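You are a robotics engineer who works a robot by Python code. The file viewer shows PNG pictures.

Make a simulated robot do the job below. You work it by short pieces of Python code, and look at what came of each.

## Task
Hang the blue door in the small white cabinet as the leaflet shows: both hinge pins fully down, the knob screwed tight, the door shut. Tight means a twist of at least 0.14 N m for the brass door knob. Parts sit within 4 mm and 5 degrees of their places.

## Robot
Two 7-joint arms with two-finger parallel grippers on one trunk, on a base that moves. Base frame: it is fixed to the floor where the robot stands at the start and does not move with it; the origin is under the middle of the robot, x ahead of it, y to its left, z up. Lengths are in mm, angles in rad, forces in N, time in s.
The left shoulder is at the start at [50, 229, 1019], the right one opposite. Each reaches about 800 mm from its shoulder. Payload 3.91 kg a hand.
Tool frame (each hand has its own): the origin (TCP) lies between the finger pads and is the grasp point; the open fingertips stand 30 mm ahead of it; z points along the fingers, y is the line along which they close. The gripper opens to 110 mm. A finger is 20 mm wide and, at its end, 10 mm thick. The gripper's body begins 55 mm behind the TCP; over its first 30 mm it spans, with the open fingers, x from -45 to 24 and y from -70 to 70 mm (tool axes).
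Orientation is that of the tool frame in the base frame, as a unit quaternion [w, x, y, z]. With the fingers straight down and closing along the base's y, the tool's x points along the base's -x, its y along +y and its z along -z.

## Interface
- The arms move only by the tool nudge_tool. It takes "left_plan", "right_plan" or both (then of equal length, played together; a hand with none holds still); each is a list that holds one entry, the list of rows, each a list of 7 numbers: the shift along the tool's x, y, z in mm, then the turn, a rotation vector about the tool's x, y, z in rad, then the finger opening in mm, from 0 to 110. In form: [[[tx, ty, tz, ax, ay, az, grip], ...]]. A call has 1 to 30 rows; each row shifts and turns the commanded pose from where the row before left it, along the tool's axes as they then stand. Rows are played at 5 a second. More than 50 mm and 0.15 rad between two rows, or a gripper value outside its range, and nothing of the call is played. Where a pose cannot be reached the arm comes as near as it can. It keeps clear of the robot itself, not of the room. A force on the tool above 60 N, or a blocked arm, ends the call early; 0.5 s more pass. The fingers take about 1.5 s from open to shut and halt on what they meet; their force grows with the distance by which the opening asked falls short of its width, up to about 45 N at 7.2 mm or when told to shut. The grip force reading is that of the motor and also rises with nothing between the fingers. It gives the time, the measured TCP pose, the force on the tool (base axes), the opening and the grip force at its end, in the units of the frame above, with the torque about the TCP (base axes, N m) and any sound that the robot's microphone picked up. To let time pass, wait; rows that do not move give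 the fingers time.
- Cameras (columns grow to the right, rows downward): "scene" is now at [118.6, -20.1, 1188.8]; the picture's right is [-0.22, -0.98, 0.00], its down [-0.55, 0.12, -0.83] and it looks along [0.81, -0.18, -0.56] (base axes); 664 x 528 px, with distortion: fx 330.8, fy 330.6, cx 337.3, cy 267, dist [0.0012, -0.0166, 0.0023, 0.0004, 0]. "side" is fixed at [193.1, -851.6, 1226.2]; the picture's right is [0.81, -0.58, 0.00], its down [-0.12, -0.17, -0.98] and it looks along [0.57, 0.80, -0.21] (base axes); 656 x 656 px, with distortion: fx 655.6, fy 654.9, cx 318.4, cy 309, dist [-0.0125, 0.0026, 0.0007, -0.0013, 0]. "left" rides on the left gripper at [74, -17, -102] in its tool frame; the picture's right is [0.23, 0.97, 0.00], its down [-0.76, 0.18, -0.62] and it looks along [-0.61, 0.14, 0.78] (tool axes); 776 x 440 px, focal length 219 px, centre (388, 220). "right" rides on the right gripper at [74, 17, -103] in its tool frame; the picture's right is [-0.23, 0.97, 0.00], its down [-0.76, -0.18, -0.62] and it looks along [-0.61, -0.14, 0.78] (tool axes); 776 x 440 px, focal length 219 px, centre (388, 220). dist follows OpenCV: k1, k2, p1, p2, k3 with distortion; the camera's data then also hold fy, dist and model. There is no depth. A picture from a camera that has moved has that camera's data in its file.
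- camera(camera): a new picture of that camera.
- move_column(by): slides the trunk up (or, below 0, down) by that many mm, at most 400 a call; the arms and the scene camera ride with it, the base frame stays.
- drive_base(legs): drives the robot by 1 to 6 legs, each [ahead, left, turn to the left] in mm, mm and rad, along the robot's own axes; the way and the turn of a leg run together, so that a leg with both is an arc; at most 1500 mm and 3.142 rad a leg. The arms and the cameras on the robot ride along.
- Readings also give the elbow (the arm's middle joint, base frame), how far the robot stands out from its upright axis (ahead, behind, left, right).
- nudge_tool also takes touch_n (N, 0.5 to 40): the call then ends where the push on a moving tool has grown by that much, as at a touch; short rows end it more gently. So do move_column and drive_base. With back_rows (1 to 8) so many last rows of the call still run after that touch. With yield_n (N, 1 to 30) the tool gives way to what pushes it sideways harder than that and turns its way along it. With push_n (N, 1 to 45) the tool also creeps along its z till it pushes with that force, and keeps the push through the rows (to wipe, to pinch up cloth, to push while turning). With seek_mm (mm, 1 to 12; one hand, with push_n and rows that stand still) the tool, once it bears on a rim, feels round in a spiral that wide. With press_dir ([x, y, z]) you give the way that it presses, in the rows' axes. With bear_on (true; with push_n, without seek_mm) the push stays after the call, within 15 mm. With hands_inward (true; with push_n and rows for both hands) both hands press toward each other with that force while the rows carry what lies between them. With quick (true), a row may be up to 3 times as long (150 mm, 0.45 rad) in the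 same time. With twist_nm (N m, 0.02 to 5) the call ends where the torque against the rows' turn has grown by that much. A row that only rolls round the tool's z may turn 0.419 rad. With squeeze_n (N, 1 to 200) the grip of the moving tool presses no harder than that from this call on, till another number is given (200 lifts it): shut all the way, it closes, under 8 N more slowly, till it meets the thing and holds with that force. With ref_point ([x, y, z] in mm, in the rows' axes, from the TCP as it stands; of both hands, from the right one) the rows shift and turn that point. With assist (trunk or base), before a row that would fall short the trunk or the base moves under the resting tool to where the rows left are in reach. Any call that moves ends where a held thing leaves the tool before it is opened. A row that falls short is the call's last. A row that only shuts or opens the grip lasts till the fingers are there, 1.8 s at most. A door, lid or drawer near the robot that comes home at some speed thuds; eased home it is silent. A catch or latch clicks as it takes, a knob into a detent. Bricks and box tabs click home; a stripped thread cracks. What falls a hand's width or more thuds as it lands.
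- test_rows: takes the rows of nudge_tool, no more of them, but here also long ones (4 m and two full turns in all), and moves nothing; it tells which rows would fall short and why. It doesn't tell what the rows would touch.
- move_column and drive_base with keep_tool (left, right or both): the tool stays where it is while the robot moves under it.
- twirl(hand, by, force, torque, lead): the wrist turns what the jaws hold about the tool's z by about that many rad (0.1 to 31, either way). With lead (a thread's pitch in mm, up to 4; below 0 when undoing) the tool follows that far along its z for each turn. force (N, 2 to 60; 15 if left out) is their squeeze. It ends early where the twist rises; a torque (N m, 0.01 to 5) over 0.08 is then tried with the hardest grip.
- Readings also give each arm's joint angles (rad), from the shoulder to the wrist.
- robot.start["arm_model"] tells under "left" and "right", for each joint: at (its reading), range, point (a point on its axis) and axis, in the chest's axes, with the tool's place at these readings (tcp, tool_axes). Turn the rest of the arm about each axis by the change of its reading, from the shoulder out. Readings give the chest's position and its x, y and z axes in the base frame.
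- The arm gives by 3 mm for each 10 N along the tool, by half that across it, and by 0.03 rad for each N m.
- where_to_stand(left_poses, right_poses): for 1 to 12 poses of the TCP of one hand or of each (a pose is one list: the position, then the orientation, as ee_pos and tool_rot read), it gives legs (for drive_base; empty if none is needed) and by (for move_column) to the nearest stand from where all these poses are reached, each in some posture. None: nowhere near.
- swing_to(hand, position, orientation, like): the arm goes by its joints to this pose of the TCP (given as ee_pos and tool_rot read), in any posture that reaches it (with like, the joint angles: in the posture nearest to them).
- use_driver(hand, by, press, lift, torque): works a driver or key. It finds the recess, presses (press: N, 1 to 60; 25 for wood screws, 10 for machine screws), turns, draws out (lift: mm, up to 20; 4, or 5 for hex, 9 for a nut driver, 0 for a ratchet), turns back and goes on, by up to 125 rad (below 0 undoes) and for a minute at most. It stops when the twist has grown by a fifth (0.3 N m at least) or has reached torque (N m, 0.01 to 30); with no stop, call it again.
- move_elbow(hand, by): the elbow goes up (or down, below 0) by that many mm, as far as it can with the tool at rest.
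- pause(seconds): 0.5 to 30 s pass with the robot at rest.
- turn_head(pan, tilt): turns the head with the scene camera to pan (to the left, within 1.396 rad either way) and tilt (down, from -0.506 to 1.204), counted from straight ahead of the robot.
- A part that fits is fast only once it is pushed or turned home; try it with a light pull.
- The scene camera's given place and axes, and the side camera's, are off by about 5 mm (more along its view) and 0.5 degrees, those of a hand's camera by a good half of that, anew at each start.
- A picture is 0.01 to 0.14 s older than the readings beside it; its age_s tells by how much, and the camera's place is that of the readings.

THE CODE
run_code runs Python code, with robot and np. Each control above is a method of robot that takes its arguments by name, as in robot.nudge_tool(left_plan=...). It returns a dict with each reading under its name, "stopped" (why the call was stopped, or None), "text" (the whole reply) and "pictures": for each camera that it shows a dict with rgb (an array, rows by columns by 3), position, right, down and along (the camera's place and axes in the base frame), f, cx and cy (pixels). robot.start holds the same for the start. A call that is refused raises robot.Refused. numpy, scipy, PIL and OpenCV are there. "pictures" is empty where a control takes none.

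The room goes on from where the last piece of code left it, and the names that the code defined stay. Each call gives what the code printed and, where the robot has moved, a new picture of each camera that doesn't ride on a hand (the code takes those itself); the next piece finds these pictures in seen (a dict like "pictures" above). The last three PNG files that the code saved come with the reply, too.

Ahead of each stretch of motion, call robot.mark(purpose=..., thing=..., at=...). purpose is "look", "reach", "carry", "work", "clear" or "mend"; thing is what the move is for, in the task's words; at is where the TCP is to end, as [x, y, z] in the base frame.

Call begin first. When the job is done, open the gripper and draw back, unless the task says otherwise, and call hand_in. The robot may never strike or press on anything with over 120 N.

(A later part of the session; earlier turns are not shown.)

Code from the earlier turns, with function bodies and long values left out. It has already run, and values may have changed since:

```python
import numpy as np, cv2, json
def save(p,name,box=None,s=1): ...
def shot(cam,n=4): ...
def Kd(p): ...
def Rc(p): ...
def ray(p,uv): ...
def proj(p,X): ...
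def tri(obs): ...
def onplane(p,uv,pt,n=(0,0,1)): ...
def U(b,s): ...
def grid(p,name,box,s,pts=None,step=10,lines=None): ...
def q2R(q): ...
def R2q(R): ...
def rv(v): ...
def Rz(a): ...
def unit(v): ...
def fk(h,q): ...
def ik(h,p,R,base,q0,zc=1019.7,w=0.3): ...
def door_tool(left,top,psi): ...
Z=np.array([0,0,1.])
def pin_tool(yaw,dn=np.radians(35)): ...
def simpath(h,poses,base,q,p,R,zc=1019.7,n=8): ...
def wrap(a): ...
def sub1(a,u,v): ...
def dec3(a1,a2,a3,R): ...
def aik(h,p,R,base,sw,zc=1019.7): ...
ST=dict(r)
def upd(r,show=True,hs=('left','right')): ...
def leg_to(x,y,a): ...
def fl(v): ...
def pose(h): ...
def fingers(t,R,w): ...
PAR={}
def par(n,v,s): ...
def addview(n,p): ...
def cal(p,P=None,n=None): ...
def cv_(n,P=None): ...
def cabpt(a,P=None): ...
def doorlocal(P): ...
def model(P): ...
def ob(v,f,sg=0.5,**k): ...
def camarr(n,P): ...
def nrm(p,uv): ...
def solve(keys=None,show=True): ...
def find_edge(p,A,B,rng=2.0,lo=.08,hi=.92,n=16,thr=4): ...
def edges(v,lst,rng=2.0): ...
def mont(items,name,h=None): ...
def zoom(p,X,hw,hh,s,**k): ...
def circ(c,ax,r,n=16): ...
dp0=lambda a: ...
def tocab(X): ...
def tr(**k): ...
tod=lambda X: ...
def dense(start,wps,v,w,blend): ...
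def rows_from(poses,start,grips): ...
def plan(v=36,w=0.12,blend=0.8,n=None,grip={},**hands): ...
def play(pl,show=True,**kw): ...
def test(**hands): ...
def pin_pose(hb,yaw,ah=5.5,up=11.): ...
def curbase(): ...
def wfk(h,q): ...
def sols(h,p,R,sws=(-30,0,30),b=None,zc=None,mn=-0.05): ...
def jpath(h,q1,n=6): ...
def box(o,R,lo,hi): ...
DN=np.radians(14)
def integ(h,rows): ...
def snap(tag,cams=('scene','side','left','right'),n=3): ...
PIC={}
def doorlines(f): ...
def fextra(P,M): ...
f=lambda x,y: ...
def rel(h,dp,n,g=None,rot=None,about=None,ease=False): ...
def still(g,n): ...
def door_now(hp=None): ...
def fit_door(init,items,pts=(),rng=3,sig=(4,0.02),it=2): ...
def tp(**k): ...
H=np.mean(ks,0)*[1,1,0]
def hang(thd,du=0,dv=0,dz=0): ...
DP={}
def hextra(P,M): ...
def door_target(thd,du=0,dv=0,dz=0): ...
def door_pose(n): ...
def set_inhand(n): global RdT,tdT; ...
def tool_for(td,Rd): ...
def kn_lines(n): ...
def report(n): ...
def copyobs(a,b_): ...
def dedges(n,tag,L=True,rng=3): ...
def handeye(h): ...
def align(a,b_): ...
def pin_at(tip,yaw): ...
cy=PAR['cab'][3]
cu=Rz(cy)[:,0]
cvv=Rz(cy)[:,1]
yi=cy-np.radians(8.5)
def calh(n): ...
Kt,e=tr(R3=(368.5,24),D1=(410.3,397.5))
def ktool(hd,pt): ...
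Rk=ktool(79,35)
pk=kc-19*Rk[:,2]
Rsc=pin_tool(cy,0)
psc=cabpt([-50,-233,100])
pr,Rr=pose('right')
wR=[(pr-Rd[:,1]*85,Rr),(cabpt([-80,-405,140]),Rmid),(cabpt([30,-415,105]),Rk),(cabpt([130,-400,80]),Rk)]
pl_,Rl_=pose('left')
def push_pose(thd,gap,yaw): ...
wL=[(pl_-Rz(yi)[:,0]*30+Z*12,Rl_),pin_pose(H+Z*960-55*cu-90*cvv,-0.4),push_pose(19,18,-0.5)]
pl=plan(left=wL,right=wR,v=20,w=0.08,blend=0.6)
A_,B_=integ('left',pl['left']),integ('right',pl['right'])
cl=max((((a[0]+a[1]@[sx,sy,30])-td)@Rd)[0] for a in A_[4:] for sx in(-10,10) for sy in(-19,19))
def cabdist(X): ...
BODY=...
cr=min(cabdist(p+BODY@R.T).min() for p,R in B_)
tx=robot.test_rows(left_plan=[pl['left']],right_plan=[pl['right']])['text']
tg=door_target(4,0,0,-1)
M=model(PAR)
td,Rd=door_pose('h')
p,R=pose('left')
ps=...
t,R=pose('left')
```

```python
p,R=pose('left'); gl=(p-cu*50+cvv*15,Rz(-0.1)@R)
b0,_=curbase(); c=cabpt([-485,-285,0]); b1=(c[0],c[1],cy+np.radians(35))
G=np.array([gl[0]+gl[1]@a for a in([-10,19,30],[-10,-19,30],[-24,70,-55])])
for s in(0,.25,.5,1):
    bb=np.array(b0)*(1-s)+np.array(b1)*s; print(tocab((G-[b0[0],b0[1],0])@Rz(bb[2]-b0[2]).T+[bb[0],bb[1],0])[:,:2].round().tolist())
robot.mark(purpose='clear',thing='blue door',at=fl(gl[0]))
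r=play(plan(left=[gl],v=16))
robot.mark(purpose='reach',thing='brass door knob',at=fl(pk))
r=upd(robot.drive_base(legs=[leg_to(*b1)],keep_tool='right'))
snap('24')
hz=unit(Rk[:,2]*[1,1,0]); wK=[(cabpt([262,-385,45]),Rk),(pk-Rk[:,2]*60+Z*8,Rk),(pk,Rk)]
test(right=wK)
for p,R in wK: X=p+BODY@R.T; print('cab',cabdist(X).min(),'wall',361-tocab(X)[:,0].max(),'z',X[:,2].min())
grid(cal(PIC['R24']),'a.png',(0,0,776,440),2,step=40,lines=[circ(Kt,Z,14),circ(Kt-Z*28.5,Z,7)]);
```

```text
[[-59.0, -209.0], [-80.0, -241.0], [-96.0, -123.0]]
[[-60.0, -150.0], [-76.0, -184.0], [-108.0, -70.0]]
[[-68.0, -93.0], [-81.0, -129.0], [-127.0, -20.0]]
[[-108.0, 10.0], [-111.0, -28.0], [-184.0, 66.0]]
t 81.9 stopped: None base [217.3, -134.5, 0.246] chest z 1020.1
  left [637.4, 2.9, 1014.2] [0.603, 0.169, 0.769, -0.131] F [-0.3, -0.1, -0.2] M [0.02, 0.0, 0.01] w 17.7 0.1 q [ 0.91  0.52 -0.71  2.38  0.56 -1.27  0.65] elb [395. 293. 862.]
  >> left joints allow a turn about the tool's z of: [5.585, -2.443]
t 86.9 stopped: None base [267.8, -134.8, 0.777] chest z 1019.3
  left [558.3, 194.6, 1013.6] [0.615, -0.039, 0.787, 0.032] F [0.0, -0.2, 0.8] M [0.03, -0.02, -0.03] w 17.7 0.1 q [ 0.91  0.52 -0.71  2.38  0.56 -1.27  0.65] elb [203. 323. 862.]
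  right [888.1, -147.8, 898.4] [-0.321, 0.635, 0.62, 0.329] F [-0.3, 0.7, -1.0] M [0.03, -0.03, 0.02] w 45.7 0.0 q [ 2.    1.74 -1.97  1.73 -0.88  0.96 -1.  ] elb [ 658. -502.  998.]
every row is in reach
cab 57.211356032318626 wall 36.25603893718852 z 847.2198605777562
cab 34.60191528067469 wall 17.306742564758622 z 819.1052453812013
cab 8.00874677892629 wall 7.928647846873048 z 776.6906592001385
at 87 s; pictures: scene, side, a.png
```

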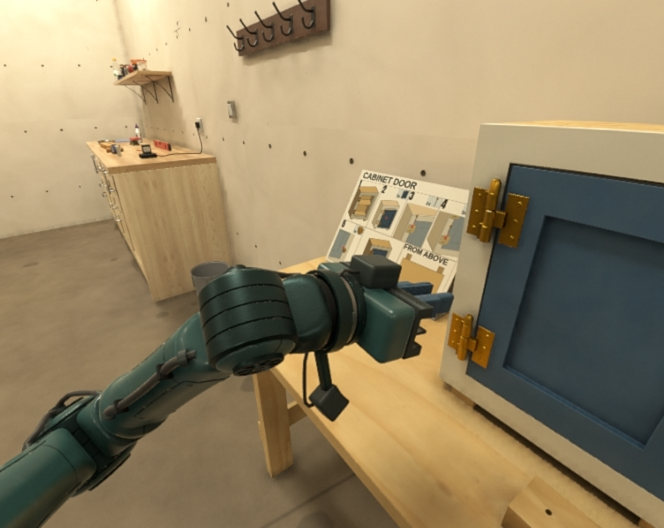

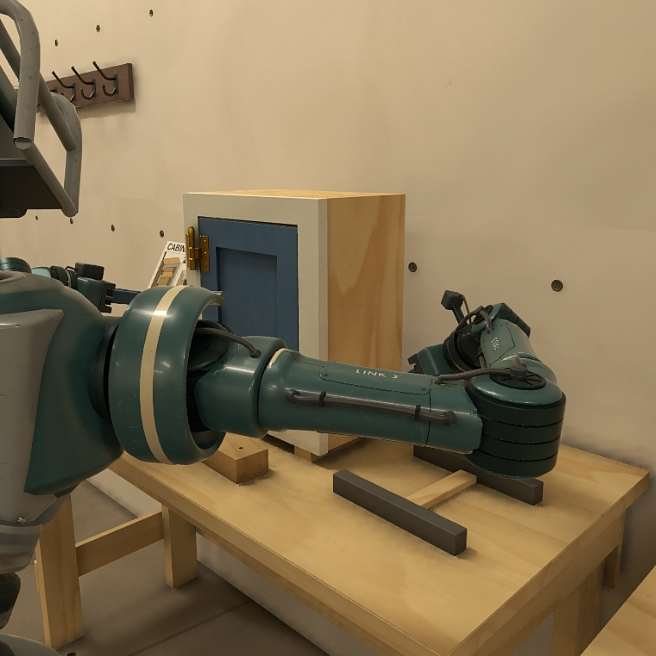

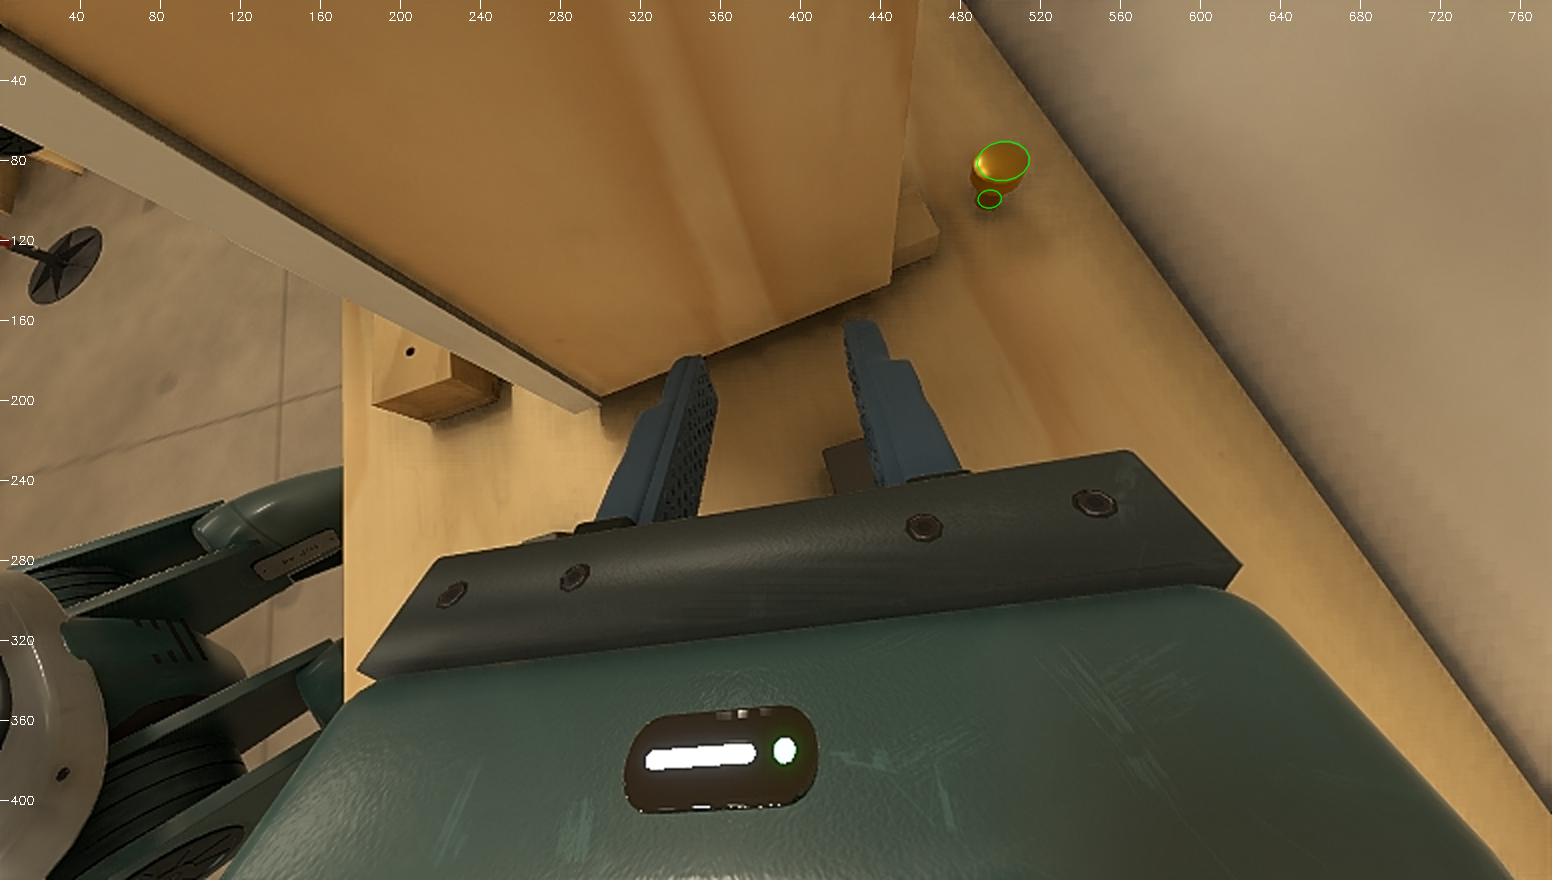

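```python
X,e=tr(R3=(238,22),D1=(557,285.7),S2=U((0,60),3)(1256,295)); print(tocab(X),e)
X,e=tr(R3=(238,22),D1=(413,267.5)); print(tocab(X),e)
X,e=tr(R3=(84.5,114),D1=(413,267.5)); print(tocab(X),e)
c=cal(PIC['R24']); print('table edge',tocab(onplane(c,(550,91),760)),tocab(onplane(c,(700,301),760)),'skid',tocab(onplane(c,(469.5,116),780)),'cab corner',tocab(onplane(c,(445,142),780)))
X,e=tri([(c,(500.3,81.5)),(cv_('R3'),(368.5,24)),(cv_('D1'),(410.3,397.5))]); print(X,e,onplane(cv_('D1'),(410.2,411.3),760))
kc=X*[1,1,0]+Z*783.5; pk=kc-20*Rk[:,2]
r=play(plan(right=[(cabpt([255,-385,50]),Rk),(pk-Rk[:,2]*75+Z*6,Rk),(pk-Rk[:,2]*32+Z*2,Rk)],v=20,blend=0.7,grip={'right':44}))
snap('25',('right','side'))
grid(cal(PIC['R25']),'a.png',(0,0,776,440),2,step=40,lines=[circ(kc+Z*4,Z,14),circ(kc-Z*23.5,Z,7)]);
grid(calh('R25'),'b.png',(320,110,460,220),9,lines=[circ(kc+Z*4,Z,14),circ(kc-Z*23.5,Z,7)]);
```

```text
[ 270.402 -491.093  197.781] [[-99.9, -55.1], [-34.1, 14.4], [5.0, 16.0]]
[ 356.171 -209.349  210.084] [[0.2, 0.1], [0.1, -0.1]]
[ 143.976 -434.232  289.513] [[79.7, 28.5], [36.2, -20.9]]
table edge [ 354.085 -276.596  -59.427] [ 352.619 -530.946  -59.427] skid [ 246.496 -280.889  -39.427] cab corner [ 208.035 -301.459  -39.427]
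[1028.297   14.605  788.355] [[0.7, -0.4], [0.1, 0.4], [-0.0, 0.2]] [1029.511   15.09   760.   ]
t 90.2 stopped: None base [267.8, -134.8, 0.779] chest z 1018.3
  right [1027.3, -26.9, 815.3] [-0.321, 0.637, 0.619, 0.329] F [0.1, 1.1, 1.0] M [0.03, 0.0, 0.01] w 42.7 0.0 q [ 1.57  1.01 -2.    0.82 -0.24  0.93 -1.51] elb [ 769. -314. 1010.]
  >> right joints allow a turn about the tool's z of: [4.712, -1.571]
at 90 s; pictures: scene, side, a.png, b.png
```

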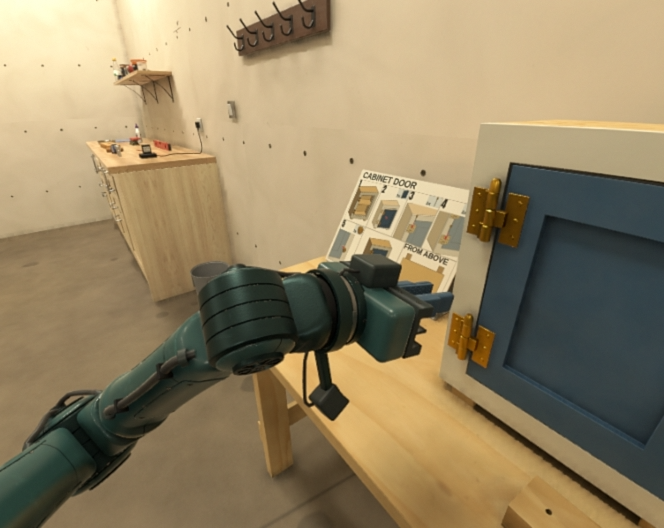

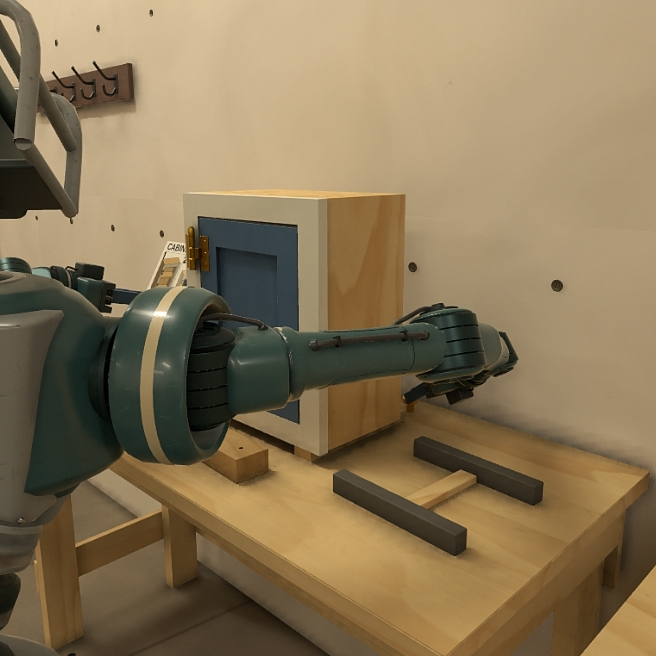

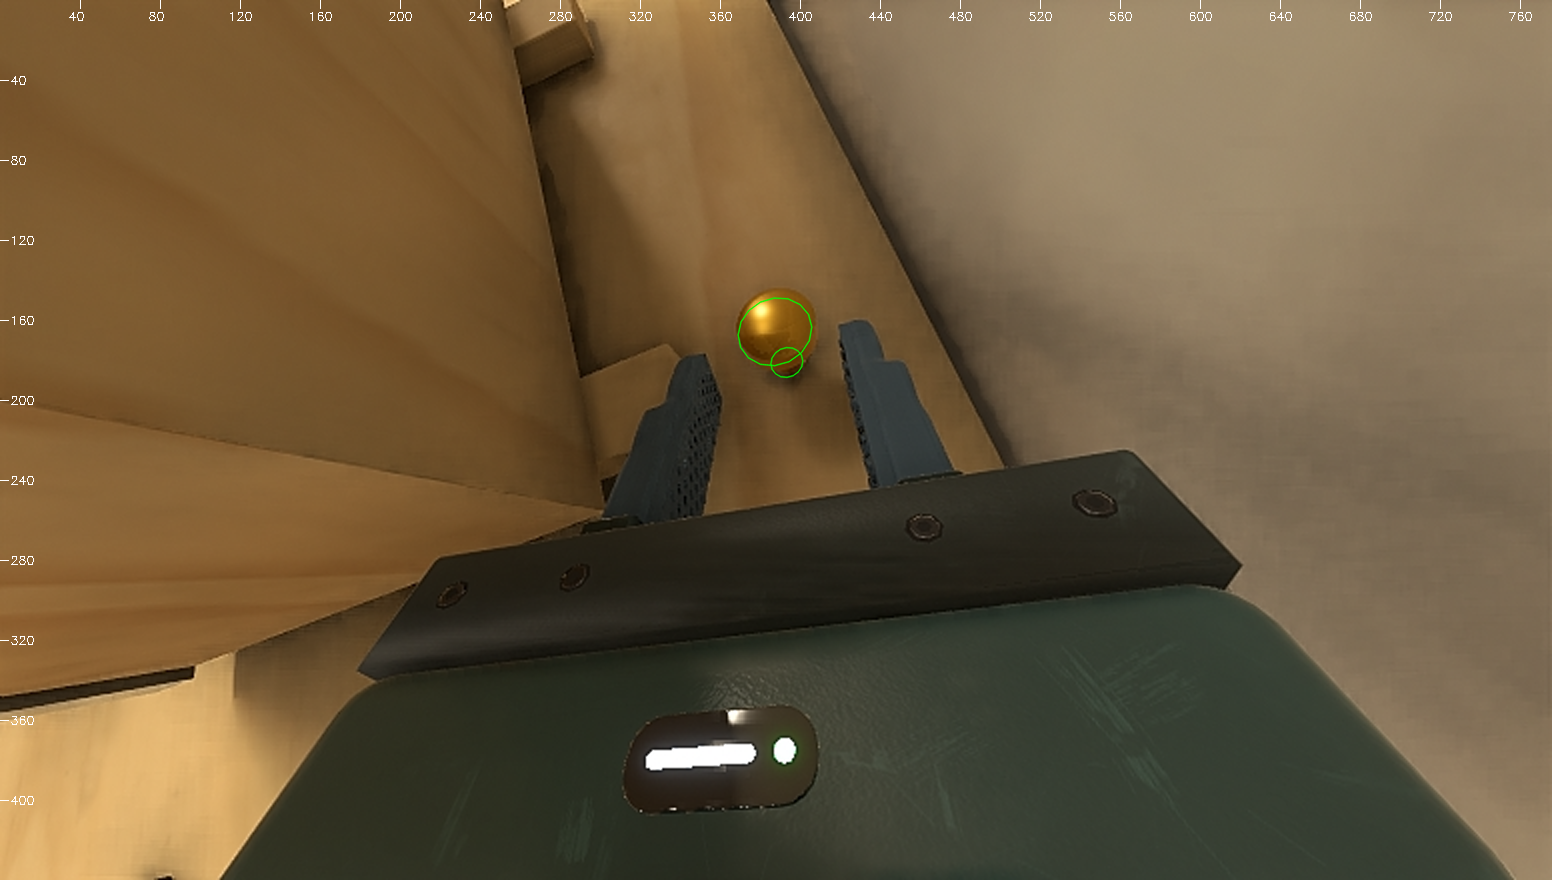

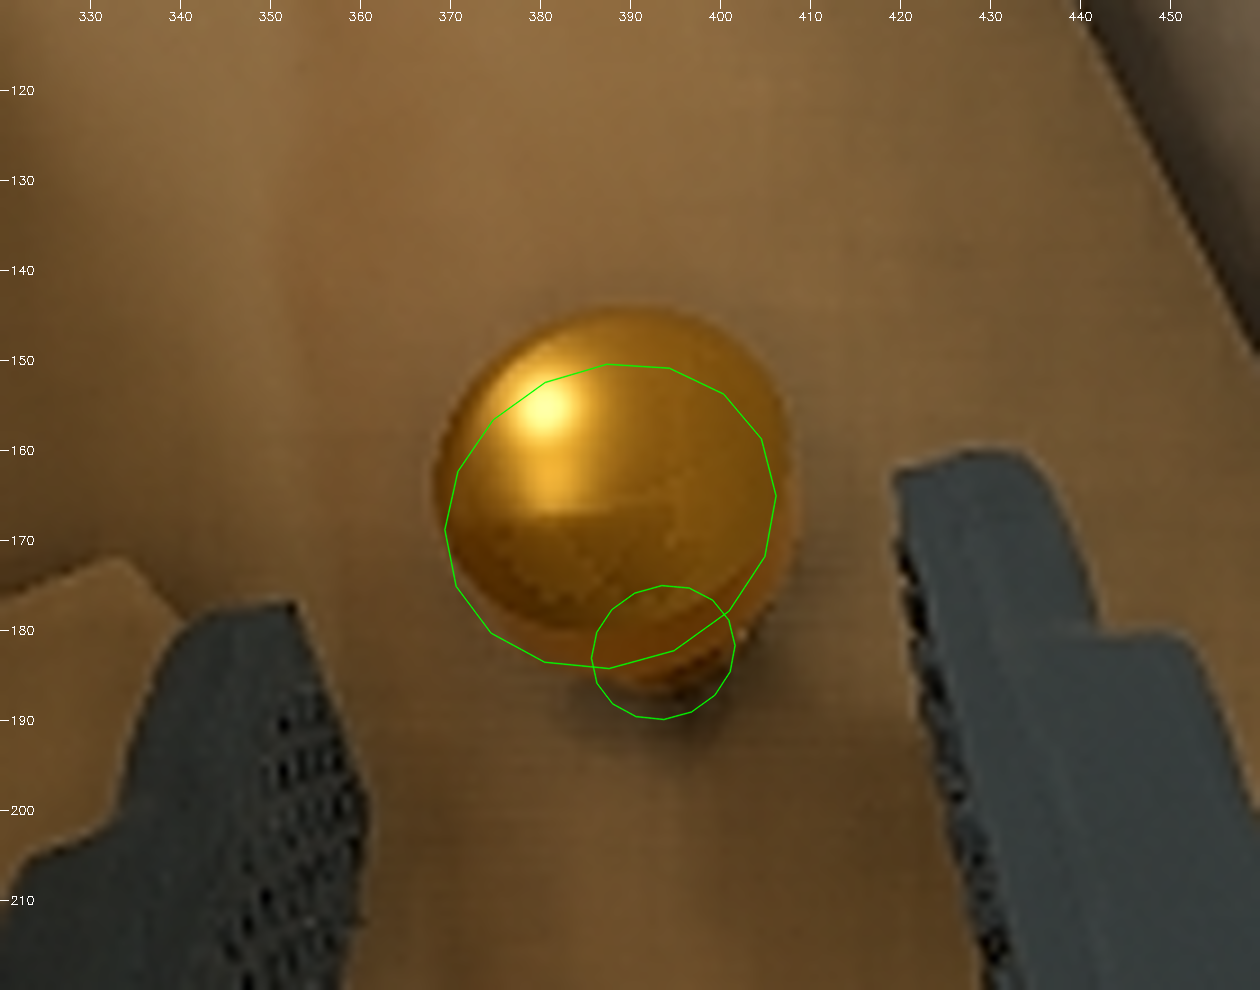

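```python
X=onplane(calh('R25'),(388,162),787.5); print(X)
kc=X*[1,1,0]+Z*783.5; pk=kc-20.5*Rk[:,2]
B=pk+BODY@Rk.T; print('cab',cabdist(B).min(),'umax',tocab(B)[:,0].max())
r=play(plan(right=[(pk,Rk)],v=6),touch_n=5)
if not r['stopped']:
    r=play({'right':still(0,2)})
snap('26',('right','side'))
mont([grid(calh('R26'),None,(320,130,460,240),7),grid(PIC['D26'],None,(385,370,465,430),9)],'a.png')
```

```text
[1029.277   18.632  787.5  ]
cab 6.866721728778874 umax 353.46927999443284
t 92.4 stopped: None base [267.8, -134.8, 0.779] chest z 1018.3
  right [1029.4, -1.2, 794.0] [-0.322, 0.637, 0.616, 0.332] F [0.5, 0.3, 0.0] M [0.03, -0.03, 0.01] w 42.7 0.0 q [ 1.49  0.92 -1.96  0.73 -0.2   0.91 -1.53] elb [ 770. -291.  993.]
  >> right joints allow a turn about the tool's z of: [4.712, -1.571]
t 93.1 stopped: None base [267.8, -134.8, 0.779] chest z 1018.3
  right [1029.3, -1.1, 794.1] [-0.322, 0.637, 0.616, 0.332] F [-0.8, 0.7, 0.6] M [-0.03, -0.02, 0.05] w 28.7 45.1 q [ 1.49  0.92 -1.96  0.73 -0.2   0.91 -1.53] elb [ 770. -288.  998.]
  >> left_mean force: [0.04, 0.06, -0.47]
  >> right_mean force: [-0.12, -0.06, 0.01]
  >> right joints allow a turn about the tool's z of: [4.712, -1.571]
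at 93 s; pictures: scene, side, a.png
```

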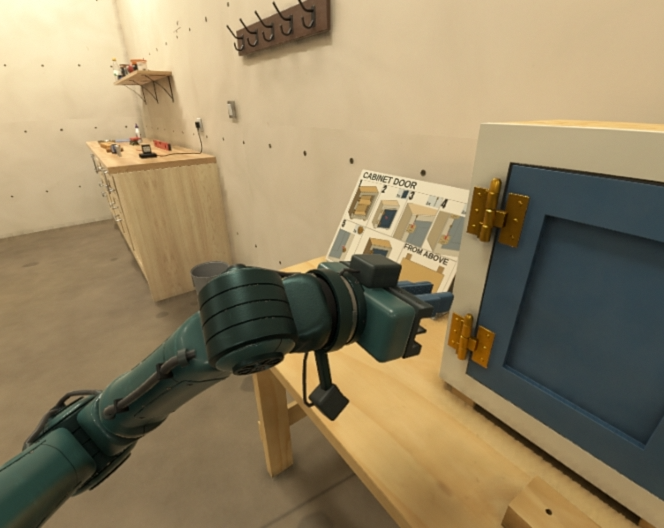

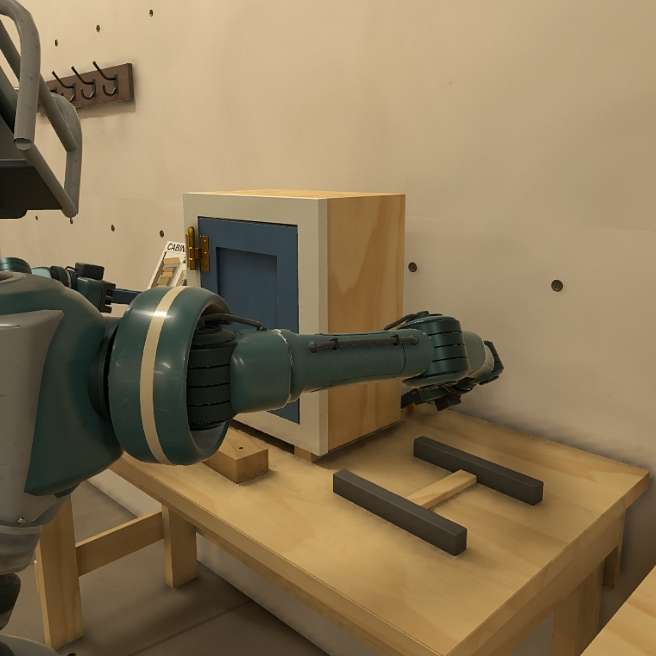

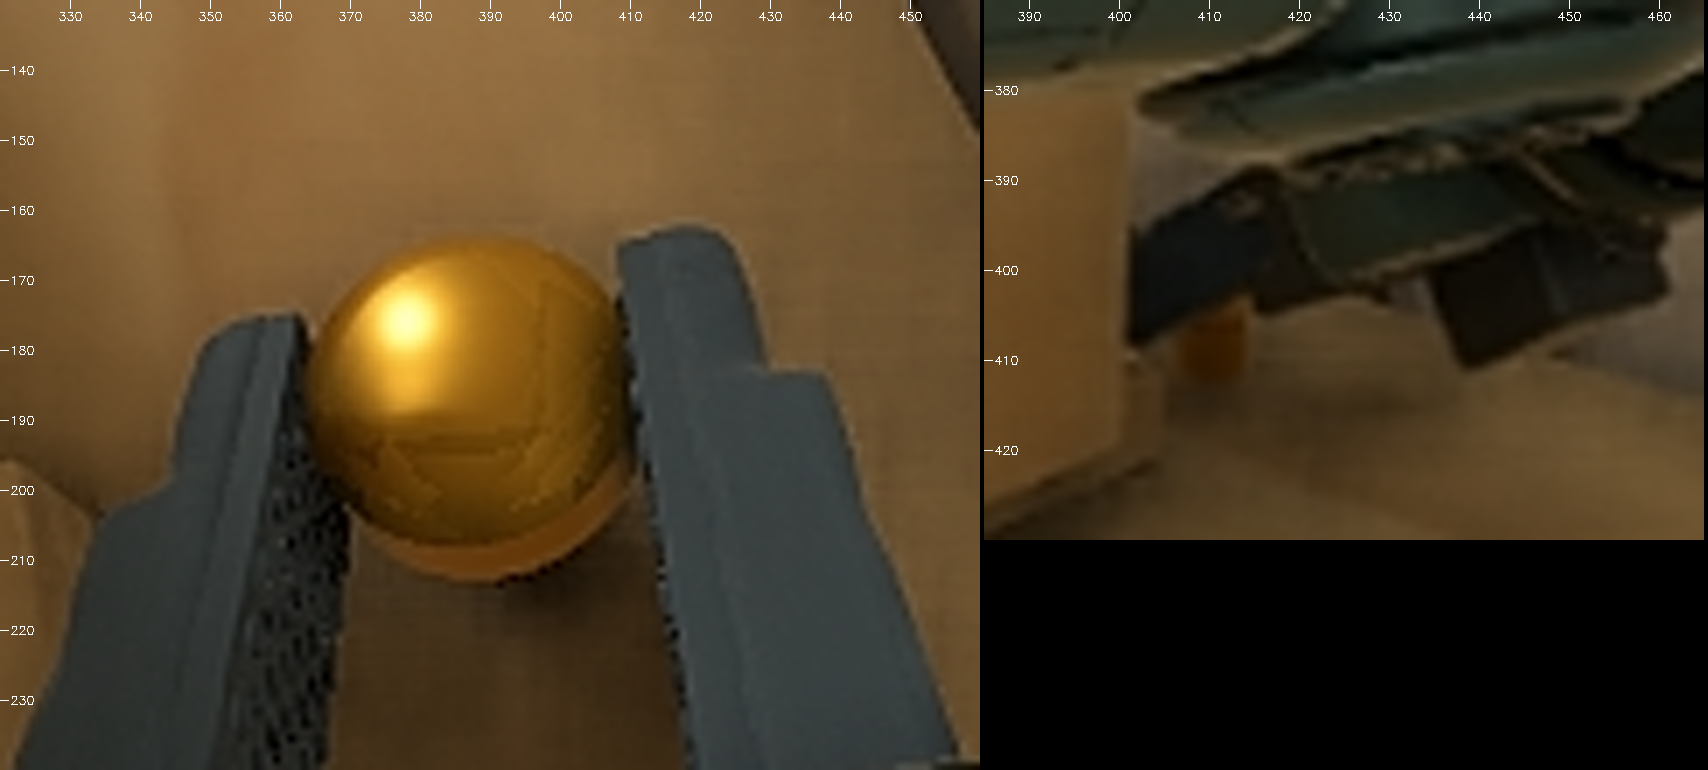

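```python
pk_m,Rk_m=pose('right'); kT=Rk_m.T@(kc-pk_m); kaxT=Rk_m.T@Z
ks_=cabpt([-115,-325,0])*[1,1,0]+Z*783.5; Rs_=Rz(0.08)@Rk_m; ps_=ks_-Rs_@kT
b2=(205,-150,0.25)
for nm,h,p,R in(('hold','right',cabpt([40,-420,75]),Rk_m),('set','right',ps_,Rs_),('regrasp','left',ks_+Z*20,pin_tool(cy-0.4,np.pi/2)),('regrasp up','left',ks_+Z*80,pin_tool(cy-0.4,np.pi/2)),('screw','left',psc,Rsc)):
    print(' ',nm); sols(h,p,R,(-30,0,30),b=b2,mn=0.05)
robot.mark(purpose='carry',thing='brass door knob',at=fl(ps_))
r=play(plan(right=[(pk_m+Z*15-Rk_m[:,2]*5,Rk_m),(pk_m+Z*15-Rk_m[:,2]*85,Rk_m),(cabpt([250,-400,65]),Rk_m),(cabpt([40,-420,75]),Rk_m)],v=24,blend=0.6))
print(ST['right_gripper_width'])
```

```text
hold
   -30 0.78 [ 1.07  0.78 -0.81  1.41 -1.28  1.23 -0.87] [ 564. -508.  919.] [ 800. -341. 1003.]
   -30 0.73 [ 1.07  0.78 -0.81  1.41  1.86 -1.23  2.27] [ 564. -508.  919.] [ 800. -341. 1003.]
   0 1.01 [ 1.53  0.9  -1.56  1.41 -0.79  0.93 -1.07] [ 568. -532. 1010.] [ 800. -341. 1003.]
   0 0.51 [ 1.53  0.9  -1.56  1.41  2.35 -0.93  2.07] [ 568. -532. 1010.] [ 800. -341. 1003.]
   30 0.25 [ 2.    0.78 -2.32  1.41 -0.12  0.78 -1.48] [ 570. -508. 1102.] [ 800. -341. 1003.]
  set
   -30 0.51 [ 0.56  0.83 -0.71  2.01  1.54 -1.    2.5 ] [ 490. -541.  841.] [ 646. -291.  903.]
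   -30 0.51 [ 0.56  0.83 -0.71  2.01 -1.6   1.   -0.65] [ 490. -541.  841.] [ 646. -291.  903.]
   0 0.51 [ 1.22  1.03 -1.54  2.01  1.88 -0.56  2.41] [ 535. -565.  958.] [ 646. -291.  903.]
   0 0.51 [ 1.22  1.03 -1.54  2.01 -1.26  0.56 -0.74] [ 535. -565.  958.] [ 646. -291.  903.]
   30 0.17 [ 1.9   0.85 -2.4   2.01 -0.12  0.24 -1.65] [ 567. -525. 1075.] [ 646. -291.  903.]
  regrasp
   -30 0.13 [ 1.2  -0.02 -1.2   1.45 -2.01  1.87 -2.3 ] [485. 131. 912.] [ 637. -116.  994.]
   -30 0.13 [ 1.2  -0.02 -1.2   1.45  1.13 -1.87  0.84] [485. 131. 912.] [ 637. -116.  994.]
   0 0.43 [ 1.53  0.03 -1.6   1.45  1.54 -1.53  0.92] [ 500.  151. 1006.] [ 637. -116.  994.]
   0 0.43 [ 1.53  0.03 -1.6   1.45 -1.61  1.53 -2.22] [ 500.  151. 1006.] [ 637. -116.  994.]
   30 0.36 [ 1.86 -0.05 -2.    1.45  1.94 -1.19  0.87] [ 494.  127. 1099.] [ 637. -116.  994.]
   30 0.36 [ 1.86 -0.05 -2.    1.45 -1.2   1.19 -2.28] [ 494.  127. 1099.] [ 637. -116.  994.]
  regrasp up
   0 0.38 [ 1.63  0.03 -1.53  1.44 -1.52  1.62 -2.22] [ 500.  151. 1036.] [ 637. -116. 1054.]
   0 0.38 [ 1.63  0.03 -1.53  1.44  1.62 -1.62  0.92] [ 500.  151. 1036.] [ 637. -116. 1054.]
   30 0.38 [ 1.96 -0.02 -1.93  1.44  2.02 -1.29  0.84] [ 483.  131. 1129.] [ 637. -116. 1054.]
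   30 0.38 [ 1.96 -0.02 -1.93  1.44 -1.12  1.29 -2.3 ] [ 483.  131. 1129.] [ 637. -116. 1054.]
  screw
   -30 0.43 [ 0.93  0.36 -1.31  2.08 -0.5  -1.48  1.29] [408. 232. 845.] [499. -45. 919.]
   -30 0.22 [ 0.93  0.36 -1.31  2.08  2.64  1.48 -1.86] [408. 232. 845.] [499. -45. 919.]
   0 0.36 [ 1.41  0.38 -1.76  2.08 -0.25 -1.65  1.71] [455. 249. 966.] [499. -45. 919.]
   30 0.31 [ 1.83  0.2  -2.17  2.08  0.06 -1.69  2.17] [ 475.  203. 1087.] [499. -45. 919.]
t 97.1 stopped: None base [267.8, -134.8, 0.779] chest z 1020.5
  right [804.5, -183.0, 895.8] [-0.321, 0.638, 0.616, 0.333] F [-0.6, 0.4, -1.4] M [-0.03, 0.03, -0.02] w 28.7 44.5 q [ 1.99  2.05 -1.89  2.07 -1.02  1.01 -0.87] elb [ 584. -544.  963.]
  >> right joints allow a turn about the tool's z of: [5.411, -2.269]
28.7
at 97 s; pictures: scene, side
```

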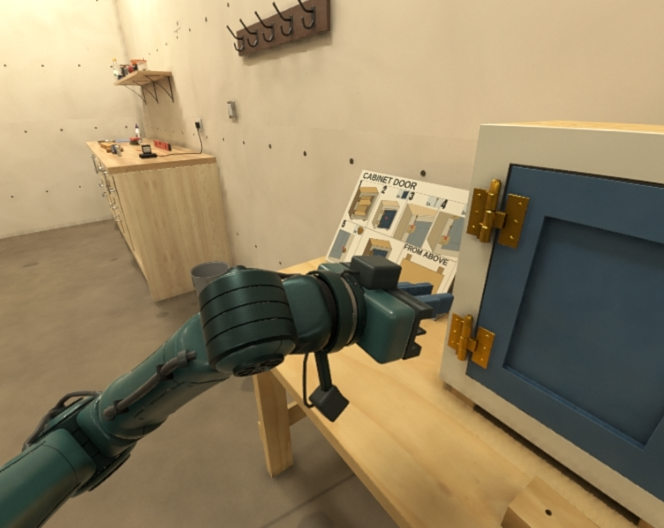

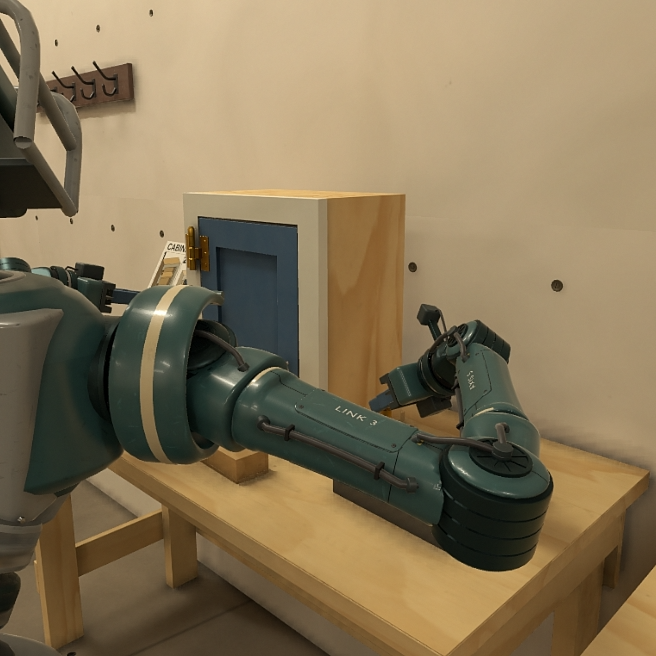

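```python
r=upd(robot.drive_base(legs=[leg_to(190,-150,0.25)],keep_tool='right'))
upd(robot.turn_head(pan=0.0,tilt=0.68),False)
snap('27')
for n in('S27','D27','L27'): addview(n,PIC[n])
stud=cabpt([-12,-233,100])
mont([zoom(cal(PIC[n]),stud,20,20,12) for n in('S27','D27','L27')],'a.png'); print([proj(cal(PIC[n]),stud).round()-20 for n in('S27','D27','L27')])
mont([grid(PIC['R26'],None,(340,150,440,230),7),grid(PIC['R27'],None,(340,150,440,230),7)],'b.png')
```

```text
t 101.8 stopped: None base [189.5, -154.0, 0.252] chest z 1017.6
  left [607.7, -12.1, 1013.8] [0.602, 0.168, 0.77, -0.131] F [-0.7, -0.3, -0.1] M [-0.01, -0.01, -0.01] w 17.7 0.0 q [ 0.92  0.52 -0.7   2.38  0.56 -1.28  0.66] elb [368. 278. 861.]
  right [807.0, -184.5, 895.3] [-0.32, 0.637, 0.617, 0.334] F [0.1, 0.2, -1.1] M [0.03, 0.02, -0.01] w 28.7 45.1 q [ 1.76  0.83 -1.93  1.31 -0.47  0.88 -1.27] elb [ 556. -512. 1052.]
[array([[309., 197.]]), array([[262., 344.]]), array([[447.,  53.]])]
at 103 s; pictures: scene, side, a.png, b.png
```

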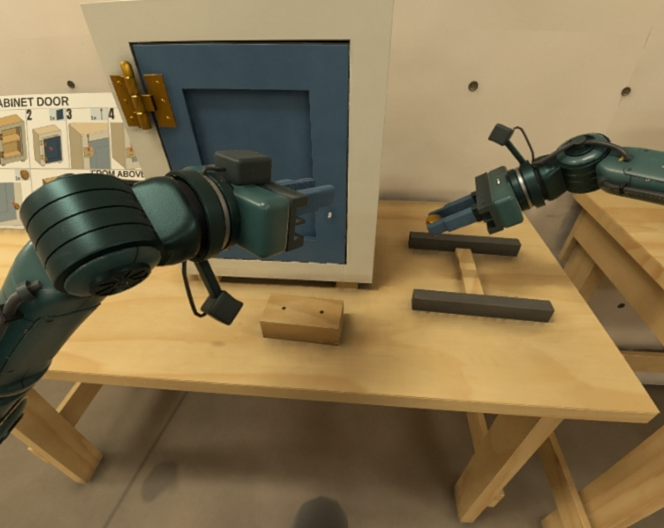

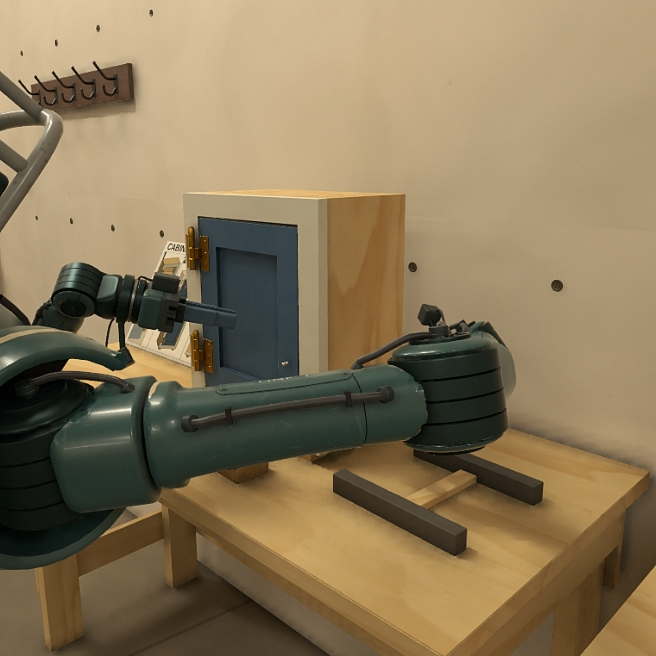

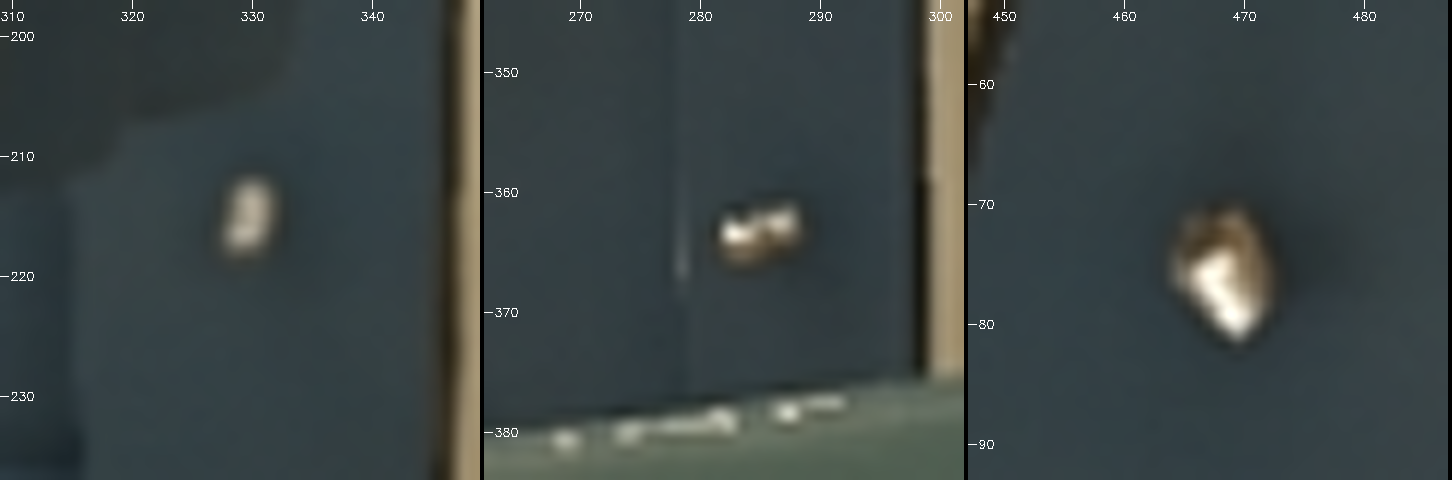

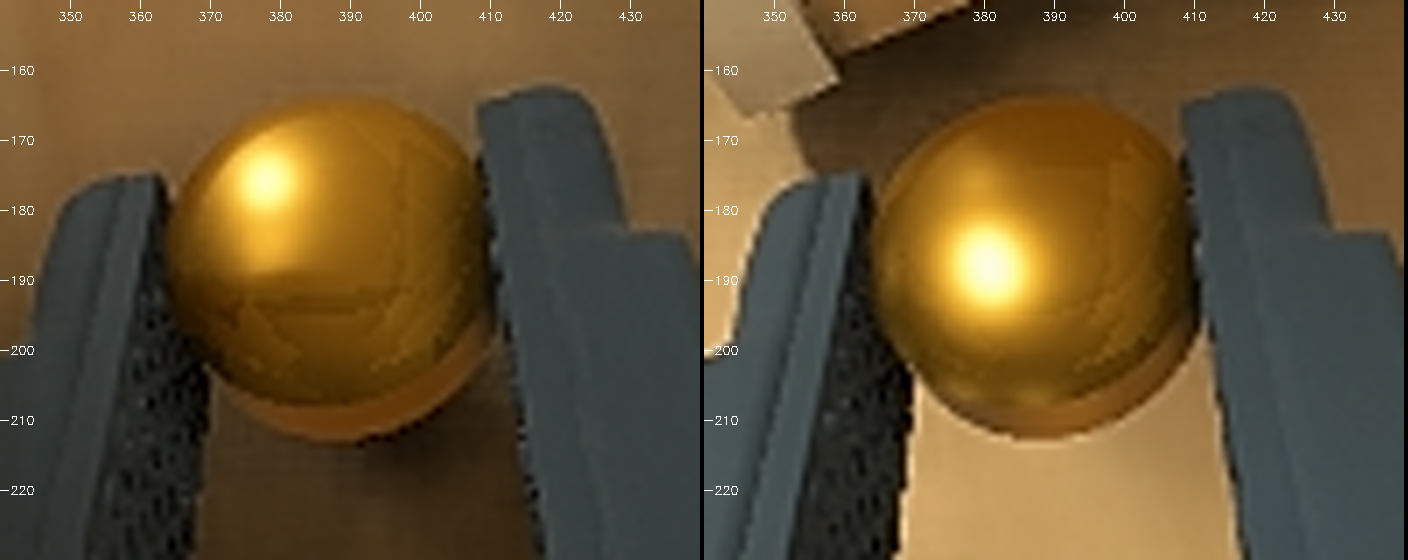

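```python
edges('S27','TL:BL:.05:.25 TR:BR:.1:.9 BL:BR:.5:.8 oTL:oTR',2.5); edges('L27','TR:BR:.35:.8',3); solve(['v_L27','v_S27'],False)
Xs,e=tr(S27=U((309,197),12)(244,240),D27=U((262-484/12,344),12)(735,240),L27=U((447-968/12,53),12)(1208,250)); print('stud tip',Xs,tocab(Xs),e)
Xb,e=tr(S27=U((309,197),12)(253,195),D27=U((262-484/12,344),12)(787,228),L27=U((447-968/12,53),12)(1241,295)); print('stud base',Xb,tocab(Xb),e)
Rv=pin_tool(cy-0.4,np.pi/2); pv=ks_+Z*21
wait=(ks_+Z*140+cvv*115-cu*10,pin_tool(cy-0.45,1.15))
test(left=[wait,(pv+Z*45,Rv),(pv,Rv),(pv+Z*50,Rv),(cabpt([-75,-233,100]),Rsc),(psc,Rsc)])
pl=plan(right=[(cabpt([-105,-385,60]),Rs_),(ps_+Z*30,Rs_),(ps_+Z*6,Rs_)],left=[wait],v=20,w=0.1,blend=0.7,grip={'left':50})
tx=robot.test_rows(left_plan=[pl['left']],right_plan=[pl['right']])['text']; print(tx); assert tx.startswith('every')
r=play(pl)
dz_=pose('right')[0][2]-ps_[2]
r=play({'right':rel('right',-Z*(dz_+1.5),6)+still(0,2)},touch_n=8)
print(pose('right')[0]-ps_)
snap('28',('scene','right'))
mont([zoom(cal(PIC['S28']),ks_,40,40,7),grid(PIC['R28'],None,(340,150,440,230),7)],'b.png')
```

```text
stud tip [725.513  -8.308 918.658] [ -10.233 -232.937   99.231] [[0.2, -0.2], [-0.1, -0.3], [0.3, -0.8]]
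stud base [735.375  -6.434 918.726] [  -0.199 -232.664   99.299] [[-0.1, 0.2], [0.1, -0.7], [0.0, -1.1]]
every row is in reach
every row is in reach
t 106.5 stopped: None base [189.4, -154.0, 0.252] chest z 1017.7
  right [636.9, -134.9, 799.8] [-0.335, 0.612, 0.641, 0.32] F [0.6, -0.1, -0.5] M [0.0, -0.01, 0.02] w 28.7 44.7 q [ 1.7   0.94 -2.1   1.95 -0.7   0.36 -1.13] elb [ 542. -542. 1033.]
  left [608.1, -5.9, 923.2] [0.209, 0.141, 0.967, -0.03] F [0.0, 0.7, 0.6] M [0.0, 0.02, 0.01] w 49.8 0.1 q [ 1.36  0.44 -1.07  1.98  1.2  -1.76  0.84] elb [428. 265. 963.]
  >> left joints allow a turn about the tool's z of: [3.84, -2.269]
  >> right joints allow a turn about the tool's z of: [5.061, -2.269]
t 108.2 stopped: None base [189.4, -154.0, 0.252] chest z 1017.7
  right [637.2, -135.2, 793.9] [-0.335, 0.611, 0.641, 0.321] F [-1.1, -0.4, 4.6] M [0.01, -0.02, 0.01] w 28.7 45.5 q [ 1.68  0.94 -2.09  1.94 -0.7   0.36 -1.15] elb [ 544. -543. 1028.]
  >> left_mean force: [0.13, 0.02, 0.19]
  >> right_mean force: [-0.25, -0.82, 3.99]
  >> right joints allow a turn about the tool's z of: [5.061, -2.269]
[-1.216  0.406 -0.2  ]
at 108 s; pictures: scene, side, b.png
```

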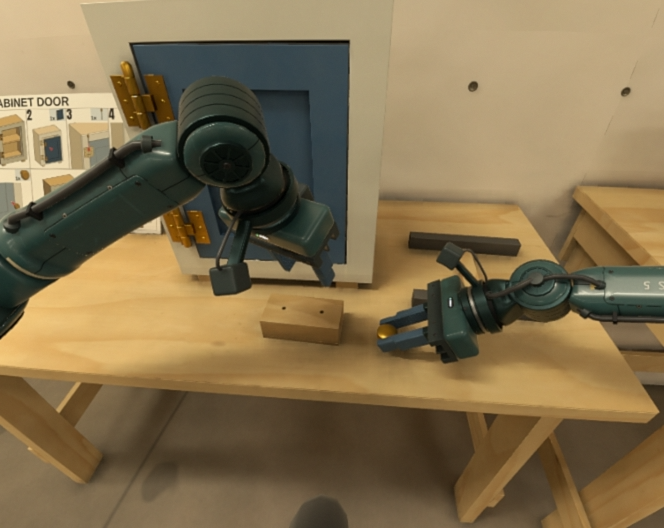

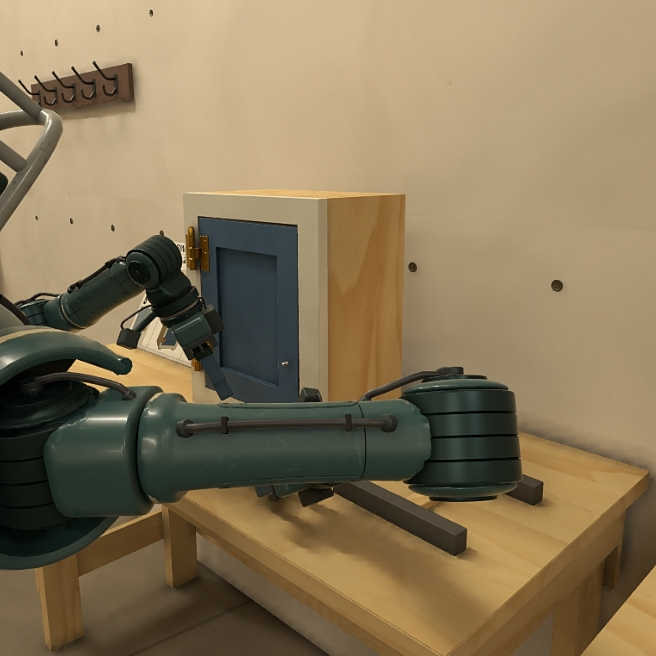

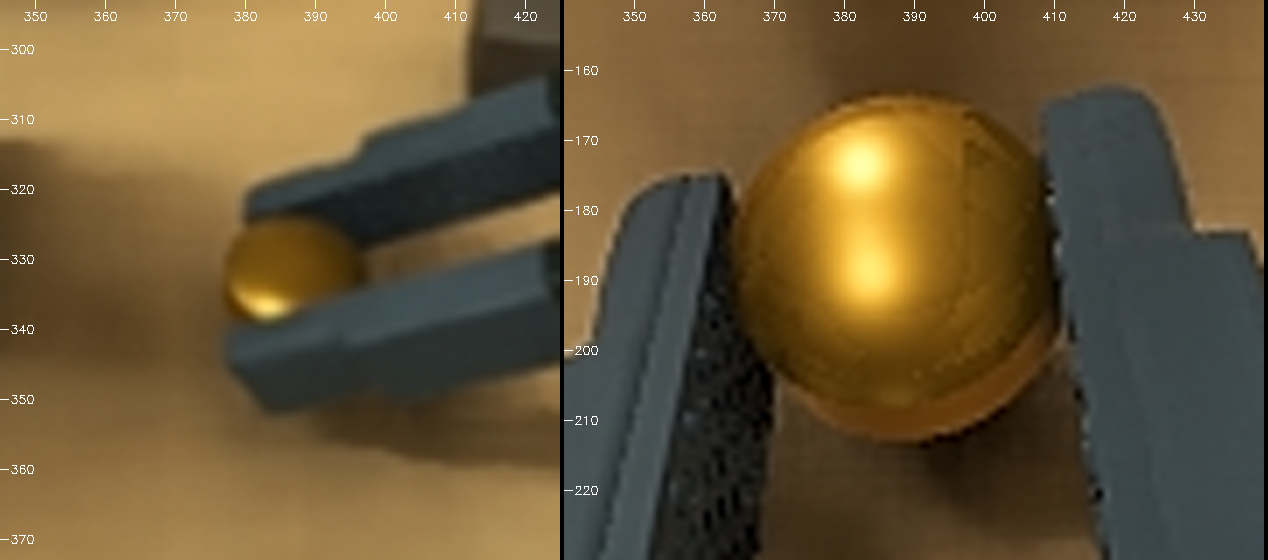

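```python
p,R=pose('right'); kn=p+R@kT; kn[2]=783.5; pv=kn+Z*21
park=(cabpt([-50,-450,80]),ktool(86,2))
robot.mark(purpose='clear',thing='brass door knob',at=fl(park[0]))
r=play({'right':still(44,1)})
robot.mark(purpose='reach',thing='brass door knob',at=fl(pv))
pl=plan(right=[(p-R[:,2]*50,R),park],left=[(pv+Z*75+cvv*30,Rv),(pv+Z*28,Rv)],v=16,w=0.08,blend=0.5)
pl['left']=still(50,2)+pl['left']; pl['right']+=still(44,2)
A_,B_=integ('left',pl['left']),integ('right',pl['right'])
BL_=np.vstack([BODY,[[0,0,-140],[0,0,-190]]])
dm=min(np.linalg.norm((a[0]+BL_@a[1].T)[:,None]-(c[0]+BL_@c[1].T)[None],axis=2).min() for a,c in zip(A_,B_)); print('hand gap',dm)
tx=robot.test_rows(left_plan=[pl['left']],right_plan=[pl['right']])['text']; print(tx); assert tx.startswith('every') and dm>45
r=play(pl)
snap('29')
ln=[circ(kn+Z*4,Z,15),circ(kn-Z*23.5,Z,7)]
mont([zoom(cal(PIC['S29']),kn,30,30,8,lines=ln),zoom(calh('L29'),kn,55,55,8,lines=ln)],'b.png'); print(proj(calh('L29'),kn).round()-55)
grid(cal(PIC['R29']),'a.png',(150,0,600,270),3,step=40,lines=ln);
```

```text
t 109.2 stopped: None base [189.4, -154.0, 0.252] chest z 1017.6
  right [637.2, -135.2, 793.9] [-0.335, 0.611, 0.641, 0.321] F [-0.4, 0.2, -0.2] M [0.02, 0.05, -0.02] w 43.5 0.1 q [ 1.68  0.94 -2.09  1.94 -0.71  0.36 -1.15] elb [ 544. -543. 1028.]
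  >> left_mean force: [0.04, 0.06, 0.04]
  >> right_mean force: [0.09, 0.29, 0.42]
  >> right joints allow a turn about the tool's z of: [5.061, -2.269]
hand gap 46.21323709699206
every row is in reach
t 112.5 stopped: None base [189.4, -154.0, 0.252] chest z 1017.9
  right [722.2, -228.9, 897.3] [-0.513, 0.485, 0.532, 0.468] F [-0.4, 0.4, 0.3] M [-0.02, -0.02, -0.01] w 43.5 0.0 q [ 1.32  1.13 -1.59  1.55  0.02  0.98 -1.84] elb [ 501. -588.  980.]
  left [635.4, -113.9, 833.9] [-0.001, 0.118, 0.993, 0.001] F [-0.1, -0.1, 0.6] M [0.01, -0.03, 0.0] w 49.8 0.0 q [ 1.45  0.   -1.4   1.37  1.42 -1.71  0.86] elb [485. 140. 985.]
  >> left joints allow a turn about the tool's z of: [3.84, -2.269]
  >> right joints allow a turn about the tool's z of: [5.236, -1.92]
[[333. 118.]]
at 113 s; pictures: scene, side, b.png, a.png
```

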